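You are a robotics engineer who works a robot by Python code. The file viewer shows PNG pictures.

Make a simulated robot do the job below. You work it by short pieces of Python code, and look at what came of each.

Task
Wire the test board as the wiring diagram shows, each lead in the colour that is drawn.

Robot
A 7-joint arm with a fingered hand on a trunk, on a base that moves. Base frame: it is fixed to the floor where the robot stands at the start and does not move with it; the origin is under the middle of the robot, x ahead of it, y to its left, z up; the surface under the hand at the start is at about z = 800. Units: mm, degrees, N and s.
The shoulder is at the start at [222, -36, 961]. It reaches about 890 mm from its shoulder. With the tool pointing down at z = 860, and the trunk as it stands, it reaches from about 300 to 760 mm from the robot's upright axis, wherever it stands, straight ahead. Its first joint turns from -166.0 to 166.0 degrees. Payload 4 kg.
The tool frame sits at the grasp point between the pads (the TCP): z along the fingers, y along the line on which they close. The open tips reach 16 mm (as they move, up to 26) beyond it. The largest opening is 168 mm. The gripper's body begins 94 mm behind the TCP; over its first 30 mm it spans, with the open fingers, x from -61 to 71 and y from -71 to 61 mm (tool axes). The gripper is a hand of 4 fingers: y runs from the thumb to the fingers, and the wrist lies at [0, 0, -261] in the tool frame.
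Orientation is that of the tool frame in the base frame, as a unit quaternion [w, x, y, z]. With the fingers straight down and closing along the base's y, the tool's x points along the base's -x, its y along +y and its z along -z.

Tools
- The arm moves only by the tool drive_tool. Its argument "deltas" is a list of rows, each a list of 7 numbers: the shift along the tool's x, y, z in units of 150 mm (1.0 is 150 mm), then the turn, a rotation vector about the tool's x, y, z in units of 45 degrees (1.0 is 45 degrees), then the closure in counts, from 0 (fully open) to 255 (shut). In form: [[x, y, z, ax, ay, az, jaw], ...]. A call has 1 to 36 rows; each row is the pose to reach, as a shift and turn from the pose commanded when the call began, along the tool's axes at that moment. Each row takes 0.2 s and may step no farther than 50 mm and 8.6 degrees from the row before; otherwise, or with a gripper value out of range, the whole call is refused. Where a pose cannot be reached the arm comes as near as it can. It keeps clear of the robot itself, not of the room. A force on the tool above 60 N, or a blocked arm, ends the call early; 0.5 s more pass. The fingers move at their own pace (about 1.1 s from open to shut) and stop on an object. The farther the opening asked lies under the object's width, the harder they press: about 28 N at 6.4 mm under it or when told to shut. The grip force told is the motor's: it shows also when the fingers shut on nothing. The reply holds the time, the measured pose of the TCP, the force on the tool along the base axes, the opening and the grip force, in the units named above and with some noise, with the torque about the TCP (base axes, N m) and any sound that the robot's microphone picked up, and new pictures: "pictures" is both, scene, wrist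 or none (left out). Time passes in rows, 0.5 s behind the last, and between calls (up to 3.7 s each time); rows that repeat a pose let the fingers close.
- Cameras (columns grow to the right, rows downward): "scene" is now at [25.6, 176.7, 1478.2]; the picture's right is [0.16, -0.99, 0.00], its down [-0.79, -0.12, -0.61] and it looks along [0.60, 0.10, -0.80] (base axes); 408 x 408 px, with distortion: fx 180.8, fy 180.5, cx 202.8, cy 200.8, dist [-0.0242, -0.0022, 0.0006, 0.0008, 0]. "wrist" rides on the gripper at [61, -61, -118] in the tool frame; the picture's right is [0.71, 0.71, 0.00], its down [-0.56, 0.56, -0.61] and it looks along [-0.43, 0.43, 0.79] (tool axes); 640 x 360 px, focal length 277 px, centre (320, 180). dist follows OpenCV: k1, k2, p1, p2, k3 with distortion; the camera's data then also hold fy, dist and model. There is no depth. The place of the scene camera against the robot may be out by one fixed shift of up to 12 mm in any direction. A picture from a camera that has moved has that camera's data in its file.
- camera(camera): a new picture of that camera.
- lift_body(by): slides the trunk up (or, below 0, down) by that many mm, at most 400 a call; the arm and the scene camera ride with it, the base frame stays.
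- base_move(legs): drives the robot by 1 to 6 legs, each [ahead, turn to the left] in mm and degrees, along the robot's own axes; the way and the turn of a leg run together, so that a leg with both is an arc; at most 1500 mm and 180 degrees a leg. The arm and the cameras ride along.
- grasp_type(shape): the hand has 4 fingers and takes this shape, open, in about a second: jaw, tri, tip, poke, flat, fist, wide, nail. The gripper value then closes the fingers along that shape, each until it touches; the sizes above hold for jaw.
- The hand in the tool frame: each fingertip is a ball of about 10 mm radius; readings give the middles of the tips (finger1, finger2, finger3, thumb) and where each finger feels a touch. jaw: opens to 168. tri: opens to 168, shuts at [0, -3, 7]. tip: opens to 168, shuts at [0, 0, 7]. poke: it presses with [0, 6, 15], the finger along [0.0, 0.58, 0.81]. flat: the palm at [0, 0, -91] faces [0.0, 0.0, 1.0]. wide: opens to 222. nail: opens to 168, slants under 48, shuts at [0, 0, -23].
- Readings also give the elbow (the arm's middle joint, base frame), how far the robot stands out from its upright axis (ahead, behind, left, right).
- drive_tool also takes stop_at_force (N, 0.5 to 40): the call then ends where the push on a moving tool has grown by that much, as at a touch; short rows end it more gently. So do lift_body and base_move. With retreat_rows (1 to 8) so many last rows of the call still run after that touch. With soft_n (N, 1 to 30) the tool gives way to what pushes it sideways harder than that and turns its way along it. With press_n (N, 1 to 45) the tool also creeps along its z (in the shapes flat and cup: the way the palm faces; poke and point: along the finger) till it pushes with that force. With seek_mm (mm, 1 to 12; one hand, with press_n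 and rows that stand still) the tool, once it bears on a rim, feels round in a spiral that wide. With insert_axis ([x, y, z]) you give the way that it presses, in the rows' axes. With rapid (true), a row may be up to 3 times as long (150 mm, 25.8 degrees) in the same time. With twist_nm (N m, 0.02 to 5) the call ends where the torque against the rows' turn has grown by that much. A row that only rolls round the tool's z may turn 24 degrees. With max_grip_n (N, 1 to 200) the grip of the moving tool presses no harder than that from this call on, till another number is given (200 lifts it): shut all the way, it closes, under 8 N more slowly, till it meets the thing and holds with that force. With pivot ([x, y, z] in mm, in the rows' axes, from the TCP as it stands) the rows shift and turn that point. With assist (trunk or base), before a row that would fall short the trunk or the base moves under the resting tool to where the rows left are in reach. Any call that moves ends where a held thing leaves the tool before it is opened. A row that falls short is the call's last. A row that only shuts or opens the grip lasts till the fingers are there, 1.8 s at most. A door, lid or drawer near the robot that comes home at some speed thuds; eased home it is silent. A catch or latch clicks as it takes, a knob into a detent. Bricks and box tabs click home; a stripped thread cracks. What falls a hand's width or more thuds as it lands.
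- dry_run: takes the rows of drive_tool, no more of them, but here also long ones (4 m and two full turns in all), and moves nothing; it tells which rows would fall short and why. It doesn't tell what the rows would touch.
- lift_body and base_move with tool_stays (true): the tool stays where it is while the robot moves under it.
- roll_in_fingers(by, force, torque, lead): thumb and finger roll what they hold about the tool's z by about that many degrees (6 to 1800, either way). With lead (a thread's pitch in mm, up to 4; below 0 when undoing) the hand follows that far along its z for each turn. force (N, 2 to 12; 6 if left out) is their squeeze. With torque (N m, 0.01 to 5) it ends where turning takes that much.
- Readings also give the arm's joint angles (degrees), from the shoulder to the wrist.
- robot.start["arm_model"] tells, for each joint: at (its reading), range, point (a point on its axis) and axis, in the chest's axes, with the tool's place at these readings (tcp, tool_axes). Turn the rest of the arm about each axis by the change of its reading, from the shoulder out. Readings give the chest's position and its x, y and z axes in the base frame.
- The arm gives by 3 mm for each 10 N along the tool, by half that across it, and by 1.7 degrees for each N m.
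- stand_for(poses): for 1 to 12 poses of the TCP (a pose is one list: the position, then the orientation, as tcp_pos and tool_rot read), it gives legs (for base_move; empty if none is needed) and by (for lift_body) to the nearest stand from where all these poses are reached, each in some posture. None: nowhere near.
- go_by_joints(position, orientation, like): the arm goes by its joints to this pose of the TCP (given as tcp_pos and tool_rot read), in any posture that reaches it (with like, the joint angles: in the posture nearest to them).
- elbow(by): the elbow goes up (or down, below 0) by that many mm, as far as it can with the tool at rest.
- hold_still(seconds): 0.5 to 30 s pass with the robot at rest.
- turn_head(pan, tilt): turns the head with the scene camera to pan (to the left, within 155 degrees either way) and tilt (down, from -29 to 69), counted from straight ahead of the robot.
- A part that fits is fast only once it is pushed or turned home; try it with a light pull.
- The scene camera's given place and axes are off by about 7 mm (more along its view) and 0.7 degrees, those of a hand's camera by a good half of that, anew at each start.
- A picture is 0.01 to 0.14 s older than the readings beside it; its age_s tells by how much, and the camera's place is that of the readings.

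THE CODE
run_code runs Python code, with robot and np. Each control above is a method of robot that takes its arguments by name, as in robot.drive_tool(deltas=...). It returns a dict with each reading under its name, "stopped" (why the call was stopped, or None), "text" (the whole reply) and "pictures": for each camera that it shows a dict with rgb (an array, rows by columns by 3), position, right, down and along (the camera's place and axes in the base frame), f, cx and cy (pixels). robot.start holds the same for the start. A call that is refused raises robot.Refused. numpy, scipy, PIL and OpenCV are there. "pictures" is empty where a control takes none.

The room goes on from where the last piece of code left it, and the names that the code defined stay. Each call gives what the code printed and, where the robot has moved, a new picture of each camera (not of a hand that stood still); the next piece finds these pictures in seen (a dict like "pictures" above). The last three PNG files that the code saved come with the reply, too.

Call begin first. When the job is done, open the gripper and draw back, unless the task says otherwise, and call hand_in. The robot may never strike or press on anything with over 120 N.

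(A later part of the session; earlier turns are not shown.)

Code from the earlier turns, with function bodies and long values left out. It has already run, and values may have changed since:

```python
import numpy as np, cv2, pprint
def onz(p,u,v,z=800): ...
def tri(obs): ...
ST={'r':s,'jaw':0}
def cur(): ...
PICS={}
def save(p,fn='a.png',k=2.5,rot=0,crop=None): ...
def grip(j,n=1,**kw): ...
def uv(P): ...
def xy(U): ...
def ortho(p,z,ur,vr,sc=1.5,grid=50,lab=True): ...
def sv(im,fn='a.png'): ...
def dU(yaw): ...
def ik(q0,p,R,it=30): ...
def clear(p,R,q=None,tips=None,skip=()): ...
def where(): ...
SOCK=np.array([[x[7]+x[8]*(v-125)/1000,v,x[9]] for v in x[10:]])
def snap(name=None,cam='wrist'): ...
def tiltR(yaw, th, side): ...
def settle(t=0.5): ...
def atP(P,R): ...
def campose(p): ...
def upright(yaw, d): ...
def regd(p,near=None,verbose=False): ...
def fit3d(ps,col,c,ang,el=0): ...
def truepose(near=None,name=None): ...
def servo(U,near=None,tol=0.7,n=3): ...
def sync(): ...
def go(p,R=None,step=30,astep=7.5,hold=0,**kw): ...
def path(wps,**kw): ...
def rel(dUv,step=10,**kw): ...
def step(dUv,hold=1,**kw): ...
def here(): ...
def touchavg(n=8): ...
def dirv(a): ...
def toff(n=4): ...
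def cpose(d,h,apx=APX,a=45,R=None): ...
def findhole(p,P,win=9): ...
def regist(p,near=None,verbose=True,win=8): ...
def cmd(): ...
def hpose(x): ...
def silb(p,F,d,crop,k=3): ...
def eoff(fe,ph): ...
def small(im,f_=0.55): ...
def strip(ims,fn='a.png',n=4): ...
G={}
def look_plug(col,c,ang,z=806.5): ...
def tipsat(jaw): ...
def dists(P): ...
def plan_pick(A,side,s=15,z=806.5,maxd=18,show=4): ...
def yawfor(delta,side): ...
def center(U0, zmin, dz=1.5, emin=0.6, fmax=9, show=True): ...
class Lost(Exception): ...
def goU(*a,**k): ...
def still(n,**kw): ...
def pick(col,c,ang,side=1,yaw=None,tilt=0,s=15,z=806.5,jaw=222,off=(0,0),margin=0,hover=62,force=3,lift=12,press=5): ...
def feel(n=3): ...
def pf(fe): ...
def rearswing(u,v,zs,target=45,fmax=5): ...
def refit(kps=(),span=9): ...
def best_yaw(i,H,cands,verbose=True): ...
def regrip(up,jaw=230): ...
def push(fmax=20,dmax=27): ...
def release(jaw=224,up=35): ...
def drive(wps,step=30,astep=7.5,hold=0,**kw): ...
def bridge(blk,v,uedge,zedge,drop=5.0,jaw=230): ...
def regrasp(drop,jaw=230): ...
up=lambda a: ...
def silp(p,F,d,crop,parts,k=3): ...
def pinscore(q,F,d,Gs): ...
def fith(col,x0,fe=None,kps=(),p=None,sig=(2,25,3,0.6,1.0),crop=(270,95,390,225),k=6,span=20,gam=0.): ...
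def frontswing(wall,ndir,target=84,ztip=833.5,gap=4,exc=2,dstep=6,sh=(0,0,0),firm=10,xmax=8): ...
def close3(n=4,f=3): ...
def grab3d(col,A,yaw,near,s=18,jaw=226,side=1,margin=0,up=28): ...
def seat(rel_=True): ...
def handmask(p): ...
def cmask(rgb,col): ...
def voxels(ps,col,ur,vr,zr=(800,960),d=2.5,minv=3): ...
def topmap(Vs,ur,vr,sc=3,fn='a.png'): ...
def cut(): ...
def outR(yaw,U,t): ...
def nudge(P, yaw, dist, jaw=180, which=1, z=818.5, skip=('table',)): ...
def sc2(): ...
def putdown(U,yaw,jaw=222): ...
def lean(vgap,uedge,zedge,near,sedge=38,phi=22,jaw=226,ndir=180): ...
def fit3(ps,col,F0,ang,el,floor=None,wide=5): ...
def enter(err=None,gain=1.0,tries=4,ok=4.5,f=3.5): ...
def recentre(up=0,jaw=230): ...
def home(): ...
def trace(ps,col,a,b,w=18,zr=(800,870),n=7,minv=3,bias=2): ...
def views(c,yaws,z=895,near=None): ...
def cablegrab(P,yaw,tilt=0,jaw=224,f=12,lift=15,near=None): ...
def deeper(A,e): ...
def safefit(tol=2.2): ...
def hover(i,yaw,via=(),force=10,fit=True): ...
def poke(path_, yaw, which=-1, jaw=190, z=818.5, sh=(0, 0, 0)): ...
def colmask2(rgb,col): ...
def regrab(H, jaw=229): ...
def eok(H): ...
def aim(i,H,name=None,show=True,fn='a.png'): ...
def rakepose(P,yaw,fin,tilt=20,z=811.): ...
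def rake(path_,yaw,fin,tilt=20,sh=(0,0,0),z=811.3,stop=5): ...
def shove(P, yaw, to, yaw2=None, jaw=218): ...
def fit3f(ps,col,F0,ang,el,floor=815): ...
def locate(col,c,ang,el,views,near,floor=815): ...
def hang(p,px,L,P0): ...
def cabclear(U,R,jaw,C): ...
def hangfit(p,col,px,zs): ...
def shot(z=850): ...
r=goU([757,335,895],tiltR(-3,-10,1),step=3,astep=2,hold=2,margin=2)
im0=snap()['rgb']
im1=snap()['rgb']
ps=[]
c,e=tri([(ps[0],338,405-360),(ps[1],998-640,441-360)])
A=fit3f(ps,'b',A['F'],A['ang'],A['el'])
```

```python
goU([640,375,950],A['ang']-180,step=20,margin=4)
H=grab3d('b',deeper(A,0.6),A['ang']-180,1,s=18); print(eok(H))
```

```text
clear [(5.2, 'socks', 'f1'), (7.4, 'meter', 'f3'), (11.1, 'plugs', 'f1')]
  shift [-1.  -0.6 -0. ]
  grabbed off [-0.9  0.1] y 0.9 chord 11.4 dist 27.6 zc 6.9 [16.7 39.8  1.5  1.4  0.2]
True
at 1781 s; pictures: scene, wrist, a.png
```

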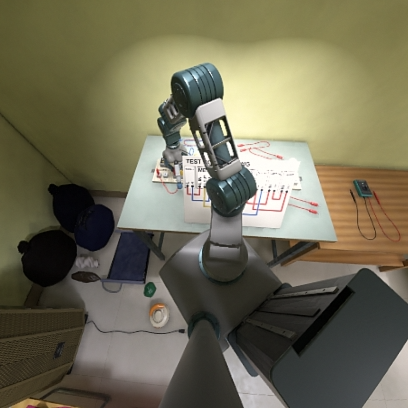

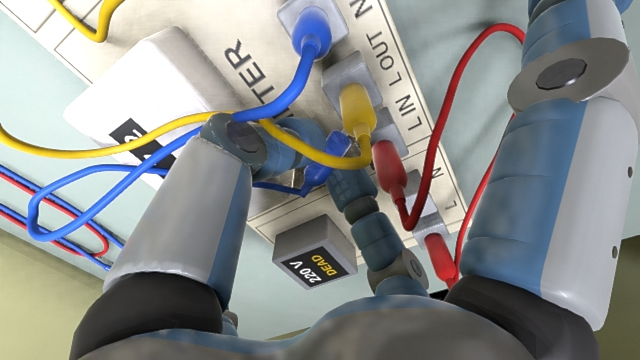

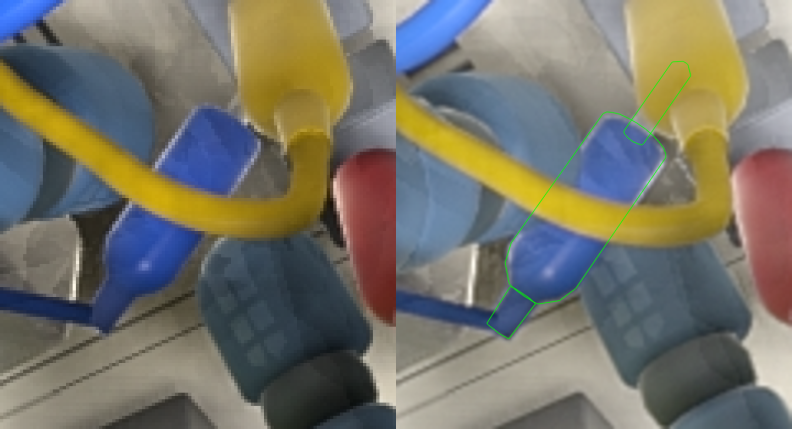

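```python
rel([3,0,5]); rel([2,2,22],step=6)
goU([640,400,880],0,step=6,astep=3,margin=2,hold=1); H=refit()
H=frontswing((SOCK[1,0]+11.2,SOCK[1,1]),180,target=85,ztip=831.5,gap=3)
```

```text
refit [16.8 40.5  1.6  1.6 -0.4] tip [25.2  2.5 27.9] off [-0.6  0.1] y 1.0 chord 12.1 dist 27.6 zc 6.9
  swing a47+0:43 s17 e-0 F0.5 | a53+0:50 s17 e-0 F1.1 | a59+0:60 s17 e-0 F0.9 | a65+0:66 s17 e0 F0.6 | a71+0:69 s17 e0 F0.4 | a77+0:77 s16 e0 F0.9 | a81+0:80 s16 e0 F0.8 | a85+0:84 s16 e0 F0.8
  refit [15.4 80.8 -0.   1.   0.3] tip [ 4.7  1.  38. ] off [0.1 0.3] y 0.8 chord 12.0 dist 26.3 zc 6.7
at 1802 s; pictures: scene, wrist, a.png
```

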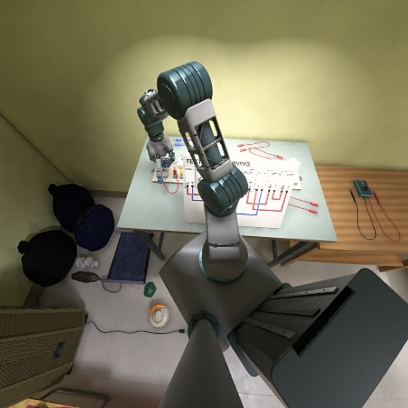

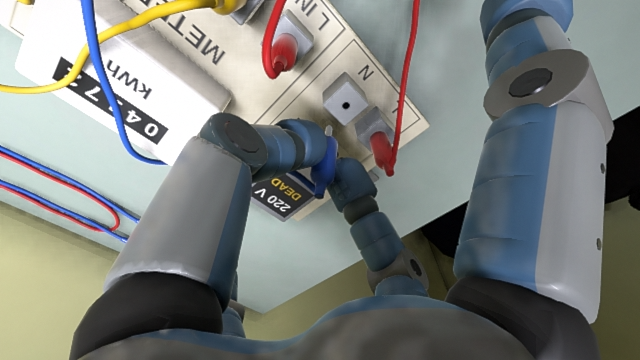

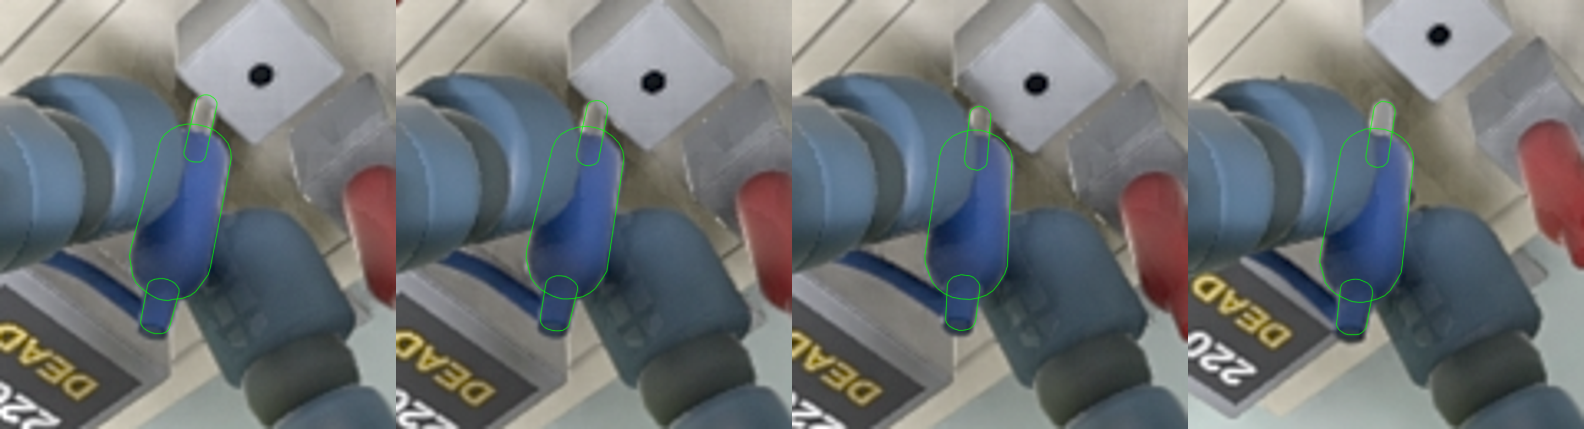

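```python
o=best_yaw(1,G['H'],[-70,-60,-50,-40,40,50,60,70])
```

```text
(-70, (14.1, 'plugs', 'f1'), 14, np.float64(0.0))
   (-60, (10.7, 'plugs', 'f1'), 7, np.float64(0.3))
   (-50, (6.5, 'plugs', 'f1'), 1, np.float64(0.0))
   (-40, (1.8, 'plugs', 'f1'), -7, np.float64(0.0))
   (40, (7.1, 'plugs', 'f1'), -81, np.float64(0.4))
   (50, (10.0, 'plugs', 'f1'), -90, np.float64(0.3))
   (60, (13.0, 'plugs', 'f1'), -100, np.float64(0.3))
   (70, (13.4, 'plugs', 'f0'), -109, np.float64(0.2))
at 1802 s; pictures: none, as the robot has not moved
```

```python
err=hover(1,-55,via=[([622,425,905],0),([612,425,905],-55)],force=10,fit=True)
```

```text
holes [(1, [1.9, -1.0])]
  tip - hole [ 0.1  0.7 11.6] plug dir [ -0.7   0.5 -57.3]
  holes []
  using last offset [ 1.9 -1.   0. ]
  tip - hole [ 0.6 -0.8  4.8] plug dir [ -0.7   0.4 -57.3]
  x [15.1 79.6 -0.6  0.9  0.8]
at 1810 s; pictures: scene, wrist, a.png
```

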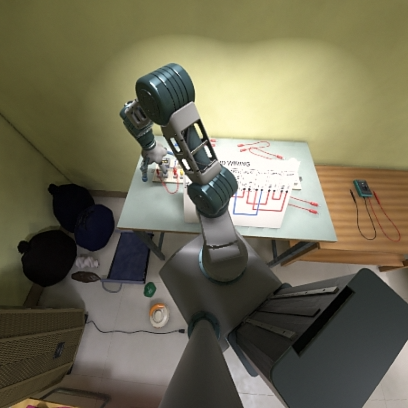

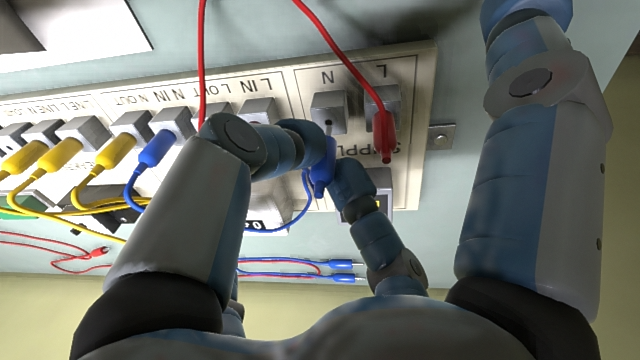

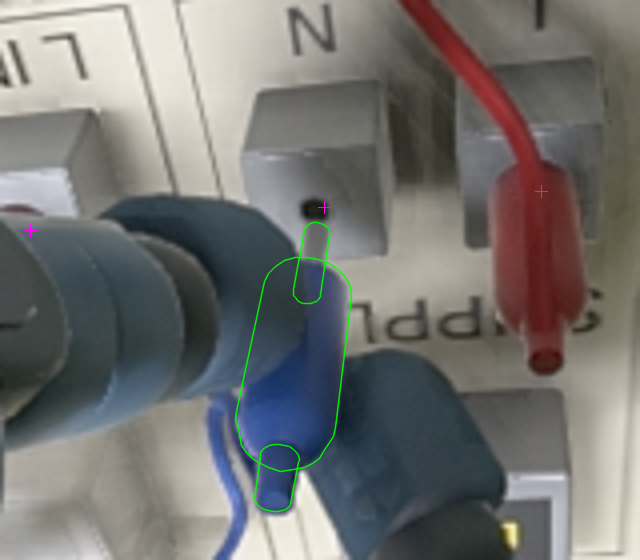

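```python
def manual(px,py,k=4,o=(250,70)):
    p=snap(); i=G['i']; off=SOCK[i]-uv(onz(p,o[0]+px/k,o[1]+py/k,SOCK[i,2])); G['off'],G['offi']=off,i
    t,R=campose(p); err=uv(t+R@G['H']['tip'])+off-SOCK[i]; G['err']=err; print('  off',off,'err',err); return err
err=manual(314,209); d=enter(err=err,tries=1)
```

```text
off [1.9 0.7 0. ] err [0.5 1.  4.8]
STOPPED stopped in row 18: the force on the tool changed by as much as was ask
  depth 7.8 F [0.6 0.4 0.8] off [ 0.2 -0.3] y 1.5 chord 11.8 dist 25.0 zc 6.2
  holes []
  using last offset [1.9 0.7 0. ]
  tip - hole [ 0.3  1.7 -7.8] plug dir [ -0.7   0.5 -57.3]
at 1816 s; pictures: scene, wrist, a.png
```

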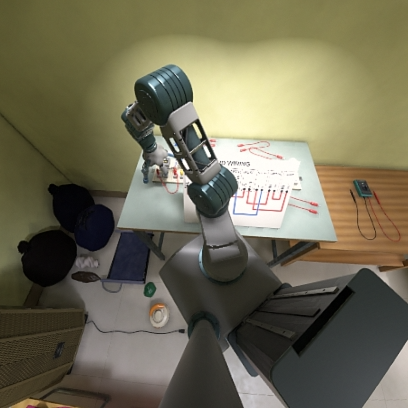

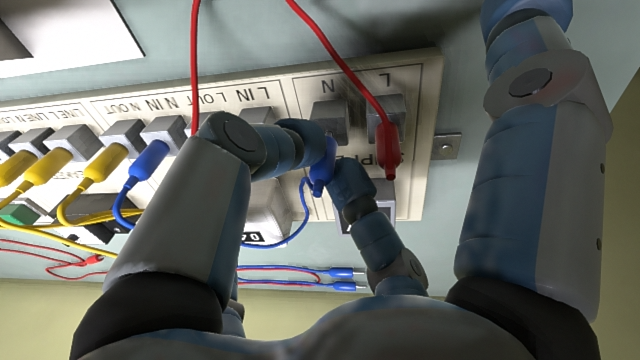

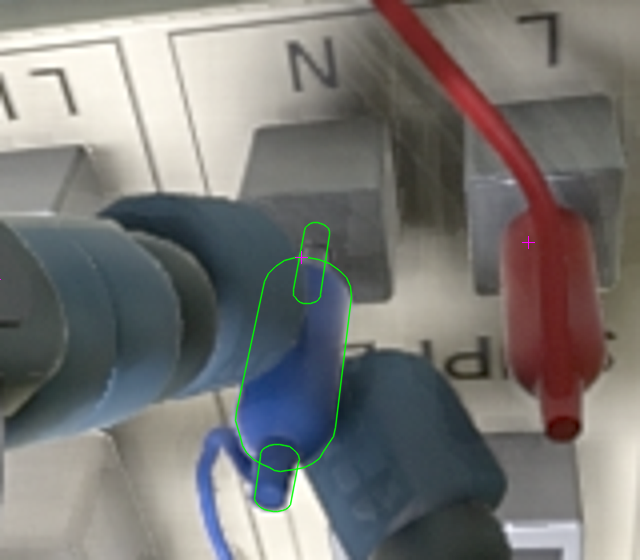

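```python
ok=home(); print(ok)
if ok:
    rel([0,0,50],step=10); grip(165,max_grip_n=200); save(snap(),'a.png',k=2)
```

```text
push (cmd depth, depth, Fz, Fside) [(9.8, 8.2, 2.3, 0.5), (11.8, 10.9, 2.6, 0.8), (13.8, 10.9, 3.4, 1.0), (15.8, 13.6, 5.8, 1.7), (17.8, 13.7, 8.6, 1.5), (19.8, 16.2, 9.3, 0.9), (21.8, 17.8, 7.6, 0.7), (23.8, 19.3, 11.2, 1.7), (25.8, 19.6, 14.8, 0.5), (27.8, 19.5, 19.9, 2.0)]
  touch [None, [-0.5, 6.7, 6.0], None, [0.0, -5.5, 5.9]]
t 1830.7 U [595.9 423.9 894.3] yaw -55.0 zaxis [  6.   -8.  -56.4] F [-0.4 -0.1 -0.2] gap 36.4 gf 0.0 J [22.7, -35.8, 22.6, 114.5, 13.7, 44.6, 7.6] trunk 0.0 [(12.5, 'plugs', 'f1'), (37.5, 'socks', 'f1')]
True
at 1833 s; pictures: scene, wrist, b.png, a.png
```

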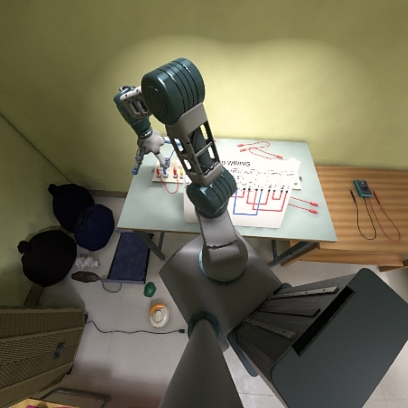

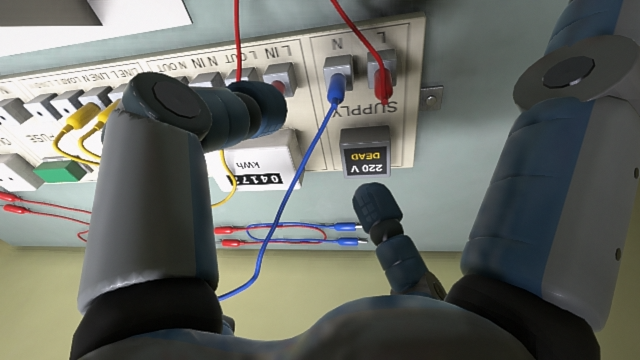

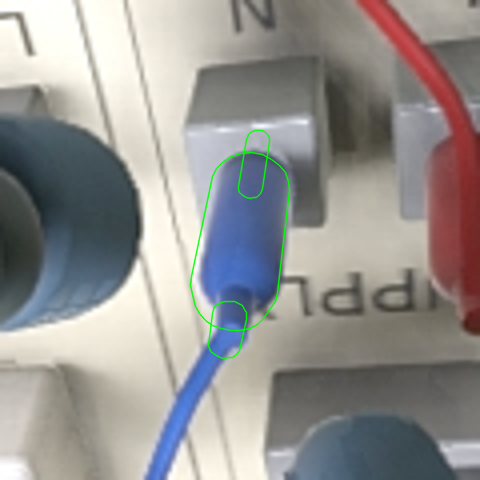

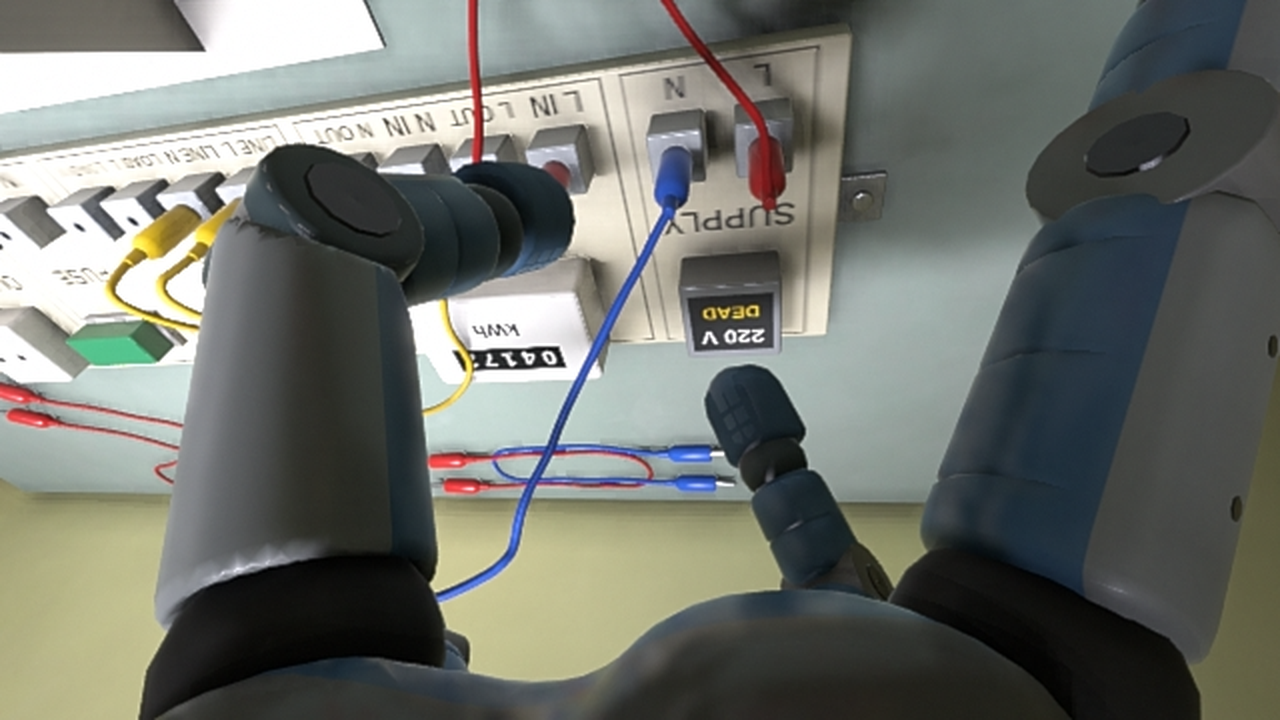

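```python
s_=snap(cam='scene'); save(s_,'a.png',k=9,crop=(120,110,220,200)); print(settle(1)['mean force']); where()
p=snap(); 
for px in [(292,187),(262,265),(255,285),(220,299)]:
    print(px,[uv(onz(p,*px,z)).round().tolist() for z in (880,920,960)])
```

```text
[-1.2, -0.32, -1.76]
t 1834.3 U [596.4 424.3 943.1] yaw -55.2 zaxis [  6.   -7.7 -56.5] F [-1.4  0.4 -1.8] gap 58.2 gf 0.0 J [22.3, -35.4, 16.1, 112.2, 15.8, 53.1, 4.8] trunk 0.0 [(52.5, 'plugs', 'f1'), (55.2, 'card', 'shoulder')]
(292, 187) [[676.0, 374.0, 880.0], [634.0, 393.0, 920.0], [593.0, 412.0, 960.0]]
(262, 265) [[827.0, 292.0, 880.0], [750.0, 330.0, 920.0], [672.0, 368.0, 960.0]]
(255, 285) [[892.0, 257.0, 880.0], [799.0, 304.0, 920.0], [706.0, 350.0, 960.0]]
(220, 299) [[956.0, 167.0, 880.0], [848.0, 234.0, 920.0], [740.0, 302.0, 960.0]]
at 1834 s; pictures: scene, wrist, a.png
```

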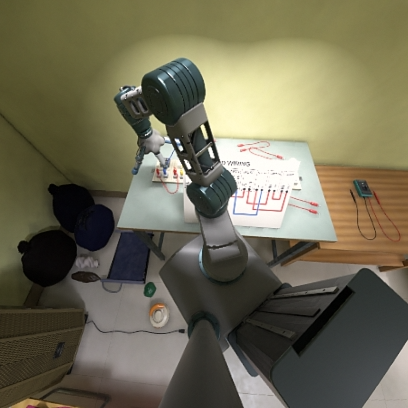

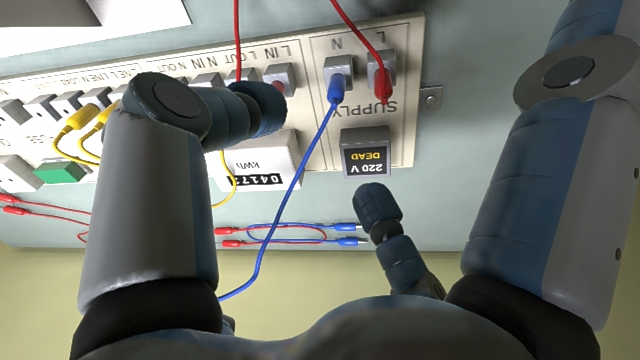

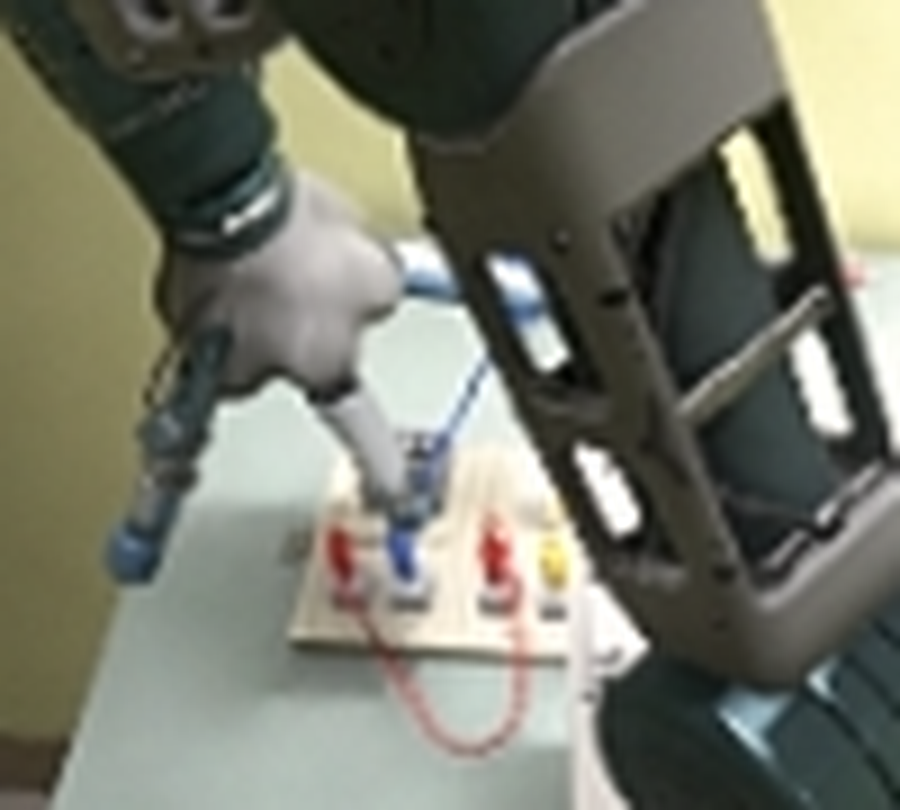

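```python
rel([-15,15,-8],step=5); grip(255,n=4,max_grip_n=5); r=rel([-15,25,0],step=5,hold=3); print(uv(r['mean force'])); im0=snap()['rgb']
r=goU([560,470,950],dU(-55),step=5,astep=2,hold=3,margin=3); print(uv(r['mean force'])); im1=snap()['rgb']
sv(np.vstack([im0,im1]),'a.png'); s_=snap(cam='scene'); save(s_,'b.png',k=9,crop=(120,110,220,200))
```

```text
[-0.2  0.4  0.1]
[-0.1  0.1  0.2]
at 1844 s; pictures: scene, wrist, a.png, b.png
```

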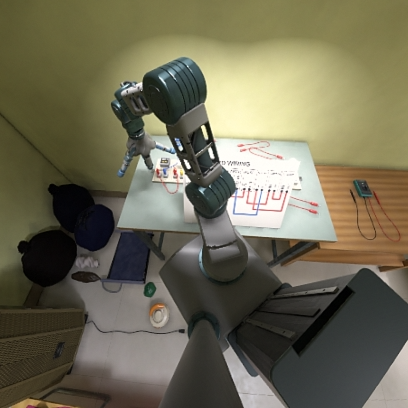

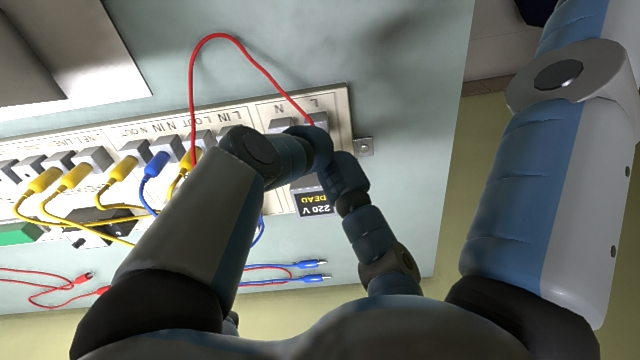

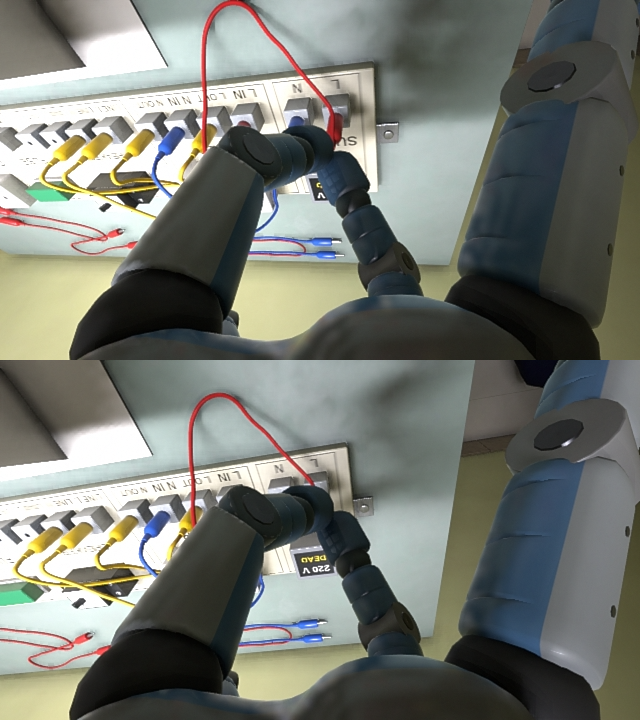

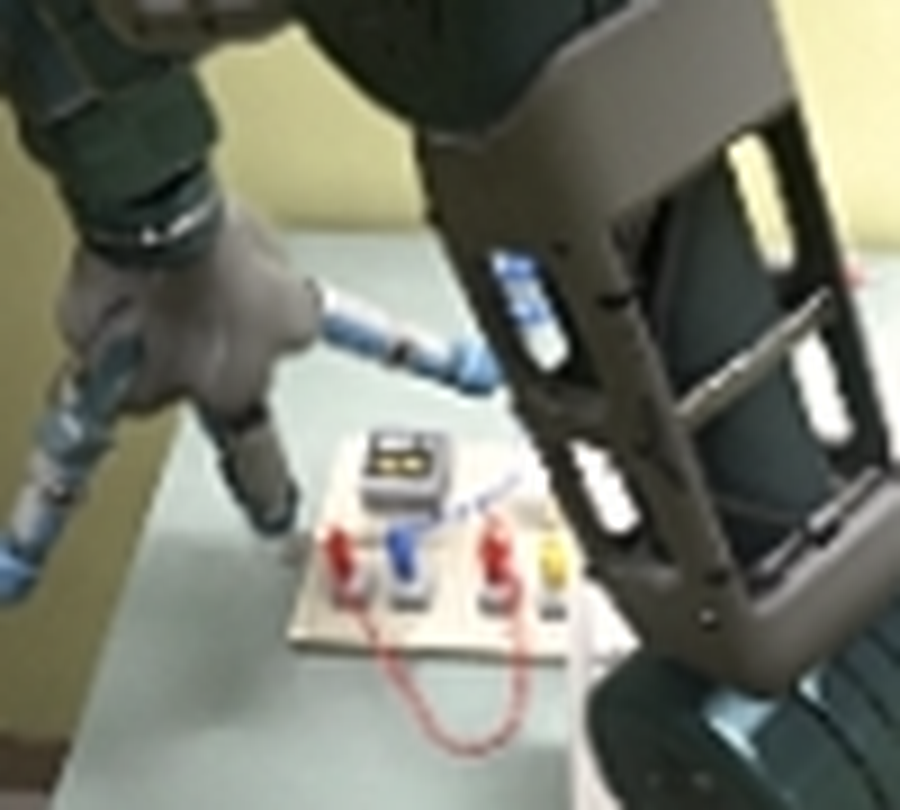

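```python
grip(165,max_grip_n=200); rel([0,0,50],step=15); goU([680,400,1010],-55,step=25,margin=4)
ps=[]
for U,y in [([740,330,990],-45),([790,280,930],-45),([780,50,960],-45),([760,-120,960],-45)]:
    goU(U,y,step=30,hold=1,margin=4); ps.append(snap())
sv(np.vstack([np.hstack([ps[0]['rgb'],ps[1]['rgb']]),np.hstack([ps[2]['rgb'],ps[3]['rgb']])]),'a.png')
goU([850,330,900],-135,step=30,hold=1,margin=4) if False else None
save(snap(cam='scene'),'b.png',k=6,crop=(130,110,330,240))
```

```text
at 1856 s; pictures: scene, wrist, a.png, b.png
```

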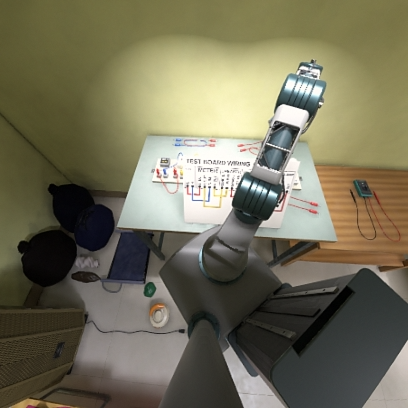

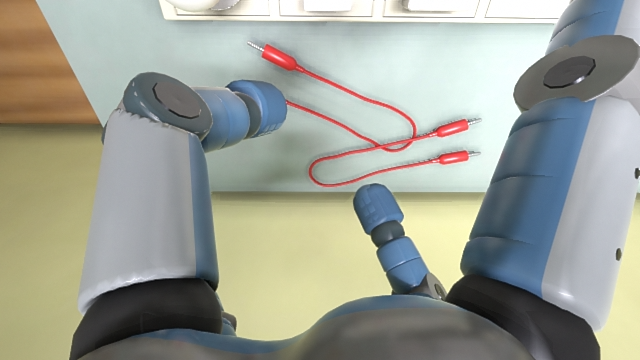

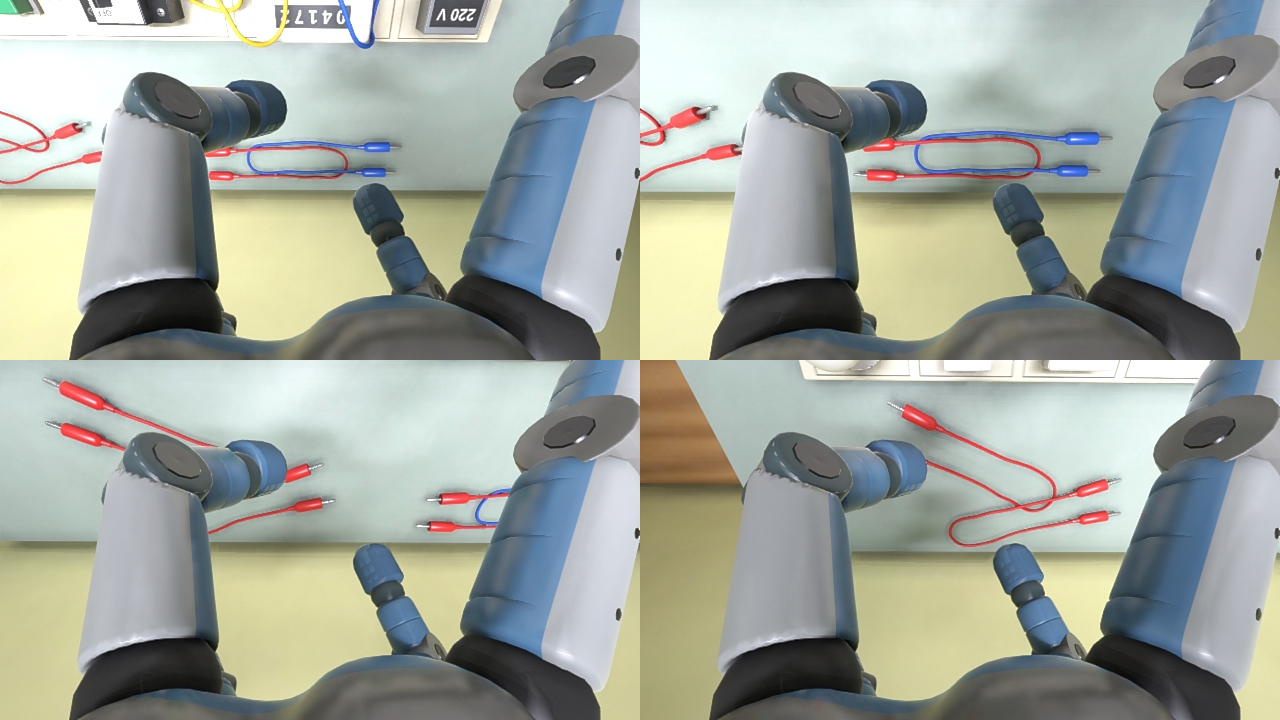

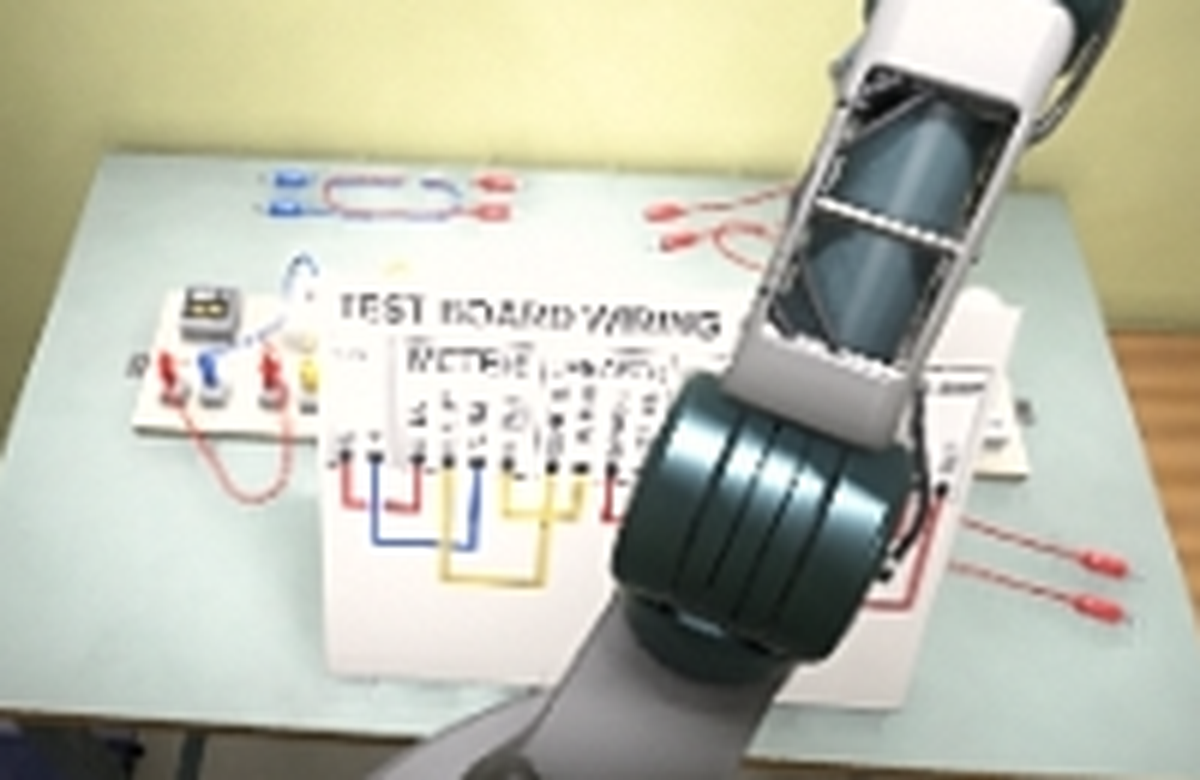

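```python
goU([800,100,930],20,step=30,margin=4); goU([848,198,872],90,step=25,hold=1,margin=2)
A=look_plug('r',(848,198),-90); pl=plan_pick(A,1,s=15); p=PICS['lp']
sv(ortho(p,803,(790,915),(150,430),sc=4),'a.png'); sv(A['im'],'b.png')
```

```text
Traceback (most recent call last):
  File "code230", line 1, in <module>
    goU([800,100,930],20,step=30,margin=4); goU([848,198,872],90,step=25,hold=1,margin=2)
    ~~~^^^^^^^^^^^^^^^^^^^^^^^^^^^^^^^^^^^
  File "code65", line 4, in goU
    r=_goU0(*a,**k)
  File "code15", line 63, in goU
    if d<margin or e>3: raise RuntimeError(f'unsafe {w[:3]} ik {e}')
                        ^^^^^^^^^^^^^^^^^^^^^^^^^^^^^^^^^^^^^^^^^^^^
RuntimeError: unsafe [(-8.3, 'wall', 'f2'), (57.9, 'card', 'shoulder'), (63.7, 'lamp', 'f3')] ik 0.0694386561524141
at 1856 s; pictures: none, as the robot has not moved
```

```python
goU([755,100,950],90,step=30,margin=4); goU([848,198,872],90,step=25,hold=1,margin=2)
A=look_plug('r',(848,198),-90); pl=plan_pick(A,1,s=15); p=PICS['lp']
sv(ortho(p,803,(790,915),(120,430),sc=4),'a.png'); sv(A['im'],'b.png')
```

```text
Traceback (most recent call last):
  File "code231", line 1, in <module>
    goU([755,100,950],90,step=30,margin=4); goU([848,198,872],90,step=25,hold=1,margin=2)
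    ~~~^^^^^^^^^^^^^^^^^^^^^^^^^^^^^^^^^^^
  File "code65", line 4, in goU
    r=_goU0(*a,**k)
  File "code15", line 63, in goU
    if d<margin or e>3: raise RuntimeError(f'unsafe {w[:3]} ik {e}')
                        ^^^^^^^^^^^^^^^^^^^^^^^^^^^^^^^^^^^^^^^^^^^^
RuntimeError: unsafe [(28.2, 'wall', 'f2'), (60.2, 'lamp', 'f3'), (66.9, 'card', 'shoulder')] ik 7.259983746376986
at 1856 s; pictures: none, as the robot has not moved
```

```python
where()
q0=np.array(ST['r']['joint angles'],float)
for U in ([848,198,872],[848,198,818],[760,120,890]):
  for yaws in ([-20,0,20,40,60,70,80,90,100],[-60,-90,-120,-150,-180]):
    q=q0.copy(); s=''
    for y in yaws:
        q,e=ik(q,xy(U),dU(y),it=150); s+=f' {y}:{q[6]:.0f}/{e:.1f}'
    print(U,s)
print(robot.start['arm_model'])
```

```text
t 1856.3 U [ 757.  -119.5  960.9] yaw -45.0 zaxis [  0.1   0.1 -57.3] F [ 0.7 -1.9 -0.2] gap 59.7 gf 0.0 J [67.8, -5.3, 38.4, 72.3, -0.6, 69.3, -67.7] trunk 0.0 [(54.0, 'lamp', 'f3'), (63.6, 'wall', 'f2')]
[848, 198, 872]  -20:-62/0.2 0:-81/0.1 20:-100/0.1 40:-119/0.1 60:-139/0.1 70:-148/0.1 80:-158/0.1 90:-168/0.1 100:-172/11.6
[848, 198, 872]  -60:-24/0.4 -90:4/0.1 -120:32/0.1 -150:60/0.1 -180:89/0.1
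[848, 198, 818]  -20:-62/0.3 0:-81/0.0 20:-100/0.0 40:-119/0.1 60:-139/0.1 70:-149/0.1 80:-158/0.1 90:-168/0.1 100:-172/13.2
[848, 198, 818]  -60:-24/0.4 -90:4/0.0 -120:32/0.0 -150:60/0.0 -180:88/0.0
[760, 120, 890]  -20:-67/0.1 0:-86/0.0 20:-105/0.0 40:-124/0.0 60:-143/0.0 70:-152/0.0 80:-162/0.0 90:-172/0.0 100:-172/22.5
[760, 120, 890]  -60:-29/0.0 -90:-2/0.0 -120:25/0.0 -150:52/0.0 -180:80/0.0
{'at': [12.36, -54.6, -12.21, 91.18, 0.11, 101.03, -47.88], 'range': [[-164.0, 164.0], [-135.0, 135.0], [-84.0, 118.0], [2.0, 147.0], [-84.0, 84.0], [-115.0, 115.0], [-172.0, 172.0]], 'point': [[60.0, -0.1, -159.7], [222.1, -35.6, -79.7], [222.1, -35.6, 0.1], [207.1, -49.3, 264.0], [355.7, 85.7, 339.8], [410.2, 135.0, 354.1], [410.2, 135.0, 284.1]], 'axis': [[0.0, 0.0001, -1.0], [0.0, 0.0001, -1.0], [-0.6723, 0.7403, 0.0], [-0.6723, 0.7403, 0.0], [0.1417, 0.1287, -0.9815], [-0.6709, 0.7416, 0.0004], [-0.0003, 0.0003, -1.0]], 'slides': [False, False, False, False, False, False, False], 'tcp': [410.1, 135.0, 93.3], 'tool_axes': [[-1.0, -0.0002, 0.0003], [-0.0002, 1.0, 0.0003], [-0.0003, 0.0003, -1.0]]}
at 1856 s; pictures: none, as the robot has not moved
```

```python
print(settle(1)['mean force'])
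goU([755,150,950],70,step=30,margin=4); goU([848,198,872],88,step=25,hold=1,margin=2)
A=look_plug('r',(848,198),-90); pl=plan_pick(A,1,s=15); p=PICS['lp']
sv(ortho(p,803,(790,915),(120,430),sc=4),'a.png'); sv(A['im'],'b.png')
```

```text
[0.09, 0.05, -0.05]
Traceback (most recent call last):
  File "code233", line 2, in <module>
    goU([755,150,950],70,step=30,margin=4); goU([848,198,872],88,step=25,hold=1,margin=2)
                                            ~~~^^^^^^^^^^^^^^^^^^^^^^^^^^^^^^^^^^^^^^^^^^
  File "code65", line 4, in goU
    r=_goU0(*a,**k)
  File "code15", line 63, in goU
    if d<margin or e>3: raise RuntimeError(f'unsafe {w[:3]} ik {e}')
                        ^^^^^^^^^^^^^^^^^^^^^^^^^^^^^^^^^^^^^^^^^^^^
RuntimeError: unsafe [(-13.7, 'wall', 'cam'), (47.3, 'card', 'upper'), (55.5, 'table', 'f3')] ik 0.4663735220680024
at 1861 s; pictures: scene, wrist
```

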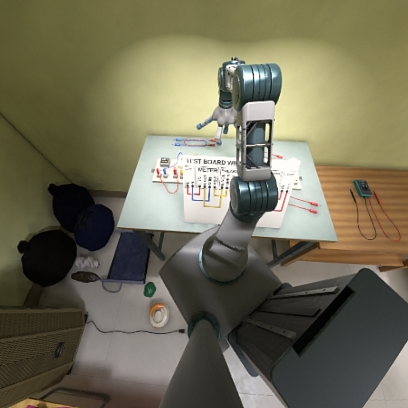

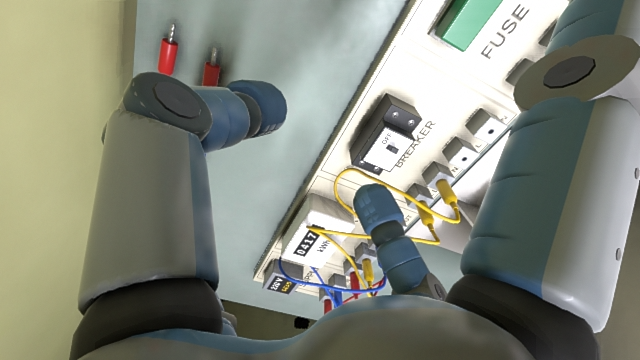

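```python
goU([760,190,950],-90,step=30,margin=4); goU([835,198,875],-90,step=25,hold=1,margin=2)
A=look_plug('r',(848,198),-90); pl=plan_pick(A,-1,s=15); p=PICS['lp']
sv(ortho(p,803,(790,915),(120,430),sc=4),'a.png'); sv(A['im'],'b.png')
print(clear(xy([848,198,818]),dU(-90),tips=tipsat(222))[:4])
```

```text
Traceback (most recent call last):
  File "code234", line 1, in <module>
    goU([760,190,950],-90,step=30,margin=4); goU([835,198,875],-90,step=25,hold=1,margin=2)
                                             ~~~^^^^^^^^^^^^^^^^^^^^^^^^^^^^^^^^^^^^^^^^^^^
  File "code65", line 4, in goU
    r=_goU0(*a,**k)
  File "code15", line 63, in goU
    if d<margin or e>3: raise RuntimeError(f'unsafe {w[:3]} ik {e}')
                        ^^^^^^^^^^^^^^^^^^^^^^^^^^^^^^^^^^^^^^^^^^^^
RuntimeError: unsafe [(0.4, 'wall', 'f1'), (50.1, 'card', 'shoulder'), (58.5, 'table', 'f3')] ik 0.28936863184119144
at 1866 s; pictures: scene, wrist
```

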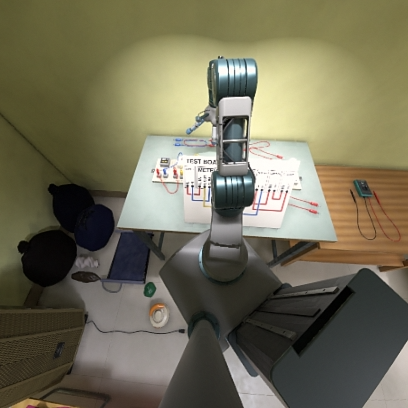

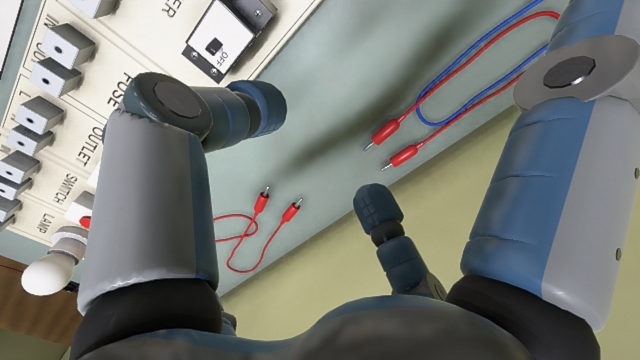

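```python
for j in (222,226): print(j,clear(xy([848,198,818]),dU(-90),tips=tipsat(j))[:4])
A=look_plug('r',(848,198),-90); p=PICS['lp']
sv(ortho(p,803,(790,915),(120,430),sc=4),'a.png'); sv(A['im'],'b.png')
```

```text
222 [(0.9, 'wall', 'f1'), (1.0, 'table', 'f1'), (68.5, 'board', 'f3'), (80.9, 'brktop', 'f3')]
226 [(1.0, 'table', 'f1'), (1.9, 'wall', 'f1'), (69.3, 'board', 'f3'), (81.9, 'brktop', 'f3')]
  plug F [848.8 182.3 806.5] ang -86.4 fill 0.93 cmd-cam [ 1.4 -0.5  1.1]
at 1866 s; pictures: a.png, b.png
```

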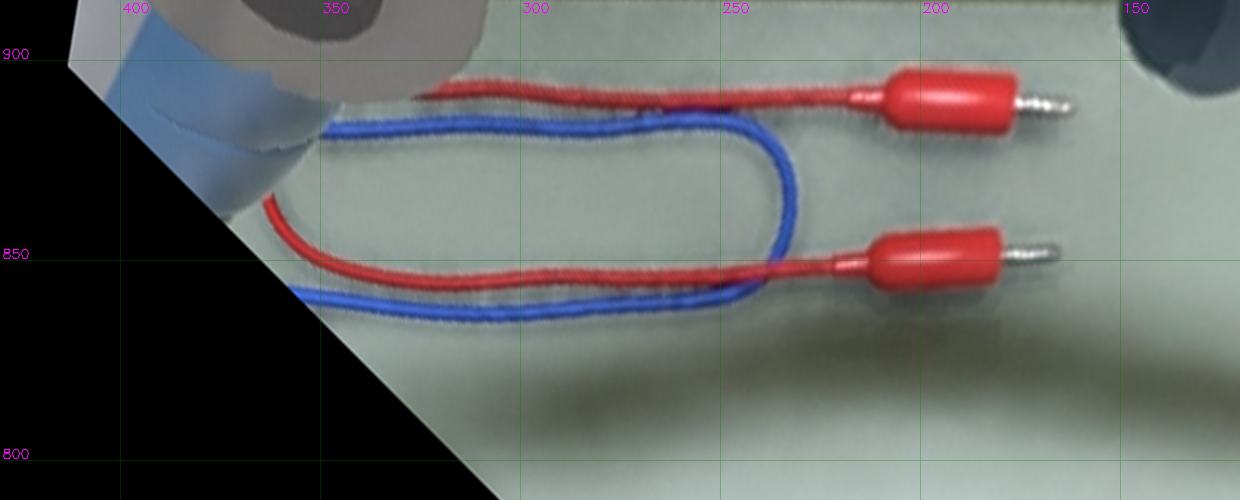

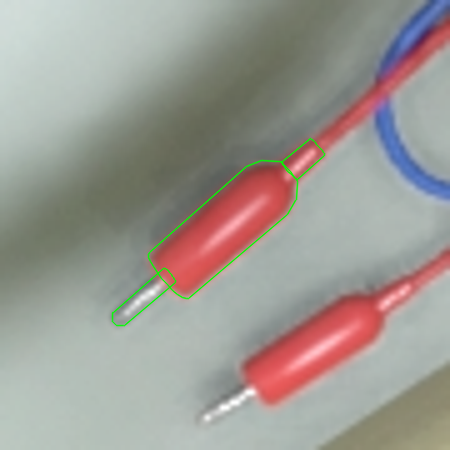

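```python
def drag(P,yaw,dvec,t=7,jaw=222,sh=(0,0,0),z=811.5):
    R=outR(yaw,P,t); r_=9.3+(255-jaw)*0.33
    tips=[uv(R@np.array([0,s_*r_,7.])) for s_ in (1,-1)]; zl=min(a[2] for a in tips); c=uv(R@np.array([0,0,7.]))
    U=np.array([P[0]-c[0],P[1]-c[1],z-zl])+sh
    print('  clear',clear(xy(U),R,tips=tipsat(jaw),skip=('table',))[:2])
    grip(jaw,max_grip_n=200); goU(U+[-25,0,55],R,margin=3,step=15); goU(U+[0,0,22],R,margin=3,step=10,hold=1); im0=cut(); goU(U+[0,0,5],R,margin=0,step=6)
    r=rel([0,0,-9],step=1.2,stop_at_force=1.8); print('  down',uv(cur()[0])[2]-U[2],r.get('touch')); im1=cut()
    rel([0,0,1.5]); d=np.r_[dvec,0.]
    r=rel(d,step=3,stop_at_force=5); im2=cut(); rel(-4*d/np.linalg.norm(d)); rel([0,0,35],step=10); strip([im0,im1,im2,cut()])
P=A['F']-17*A['d']; drag(P,-87,[-40,-4],t=7,sh=A['shift'])
goU([812,195,872],-90,hold=1,margin=2); A=look_plug('r',(812,195),-95); sv(ortho(PICS['lp'],803,(770,915),(120,330),sc=4),'b.png')
```

```text
clear [(6.1, 'wall', 'f1'), (62.6, 'board', 'f3')]
STOPPED stopped in row 7: the force on the tool changed by as much as was aske
  down -0.7073531353370299 [None, None, None, [-5.6, -20.5, 17.7]]
  plug F [820.2 182.5 806.5] ang -105.2 fill 0.92 cmd-cam [ 0.8 -2.6 -1. ]
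at 1881 s; pictures: scene, wrist, a.png, b.png
```

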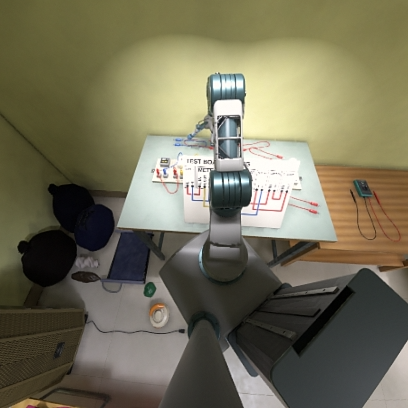

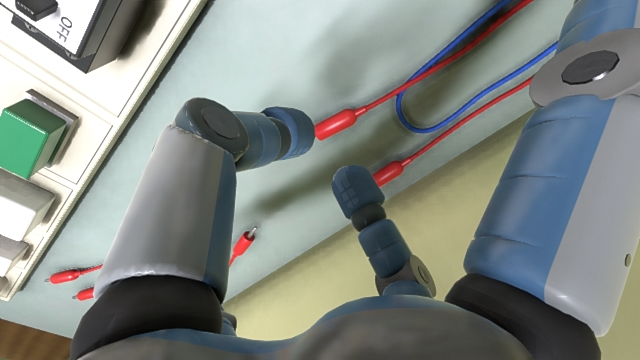

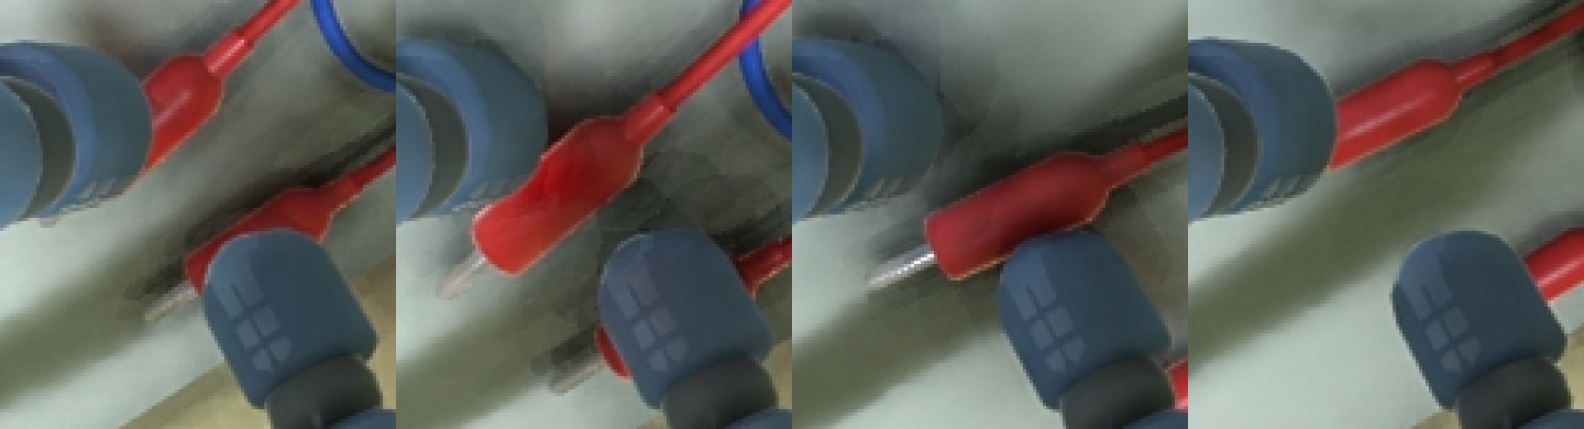

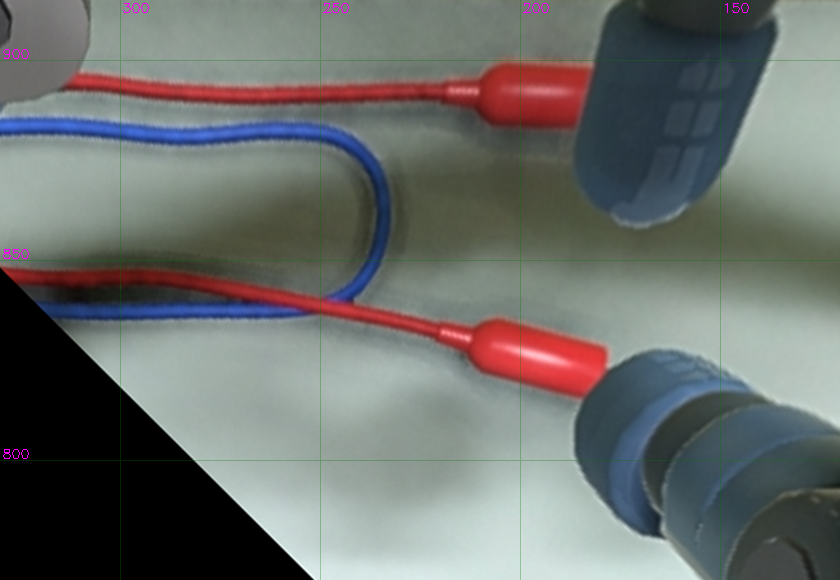

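```python
goU([765,197,940],-90,margin=4); goU([765,197,950],75,step=30,margin=4)
H=pick('r',(824,197),-105,side=1,s=15,jaw=223,press=6); print(G['fe']['off'])
```

```text
plug F [818.8 181.7 806.5] ang -105.3 fill 0.91 cmd-cam [-0.   0.6  0.7]
  clear [(27.2, 'wall', 'wrist'), (50.0, 'board', 'f1'), (59.1, 'brktop', 'f1')]
STOPPED stopped in row 9: the force on the tool changed by as much as was aske
  down at [822.7 197.6 817.8] [None, None, None, [0.6, -20.5, 17.9]]
  press [0.4 0.6 2.4] [None, [0.9, 21.6, 18.0], None, [0.8, -20.9, 17.9]]
  press [-0.6  0.4  6.8] [None, [1.4, 20.2, 17.4], None, [1.0, -21.0, 17.8]]
  gap 7.1 gf 3.2 tips [0.3, 12.6, 7.0] [-0.4, -12.5, 6.6] idle [117.5, -0.4, -7.8] touch [None, [-0.2, 9.9, 14.3], None, [0.6, -7.8, 11.2]] meanF [0.13, 0.09, 7.58]
  gap 5.6 gf 2.8 tips [0.3, 12.6, 7.0] [-0.2, -13.2, 7.5] idle [115.7, 0.2, -6.5] touch [None, [0.2, 5.7, 10.2], None, [-0.3, -6.3, 9.3]] meanF [0.15, 0.07, -0.41]
  held [16.7  4.9  1.   0.6  3.6] off [0.1 3.2] chord 11.85
[0.1 3.2]
at 1900 s; pictures: scene, wrist, a.png
```

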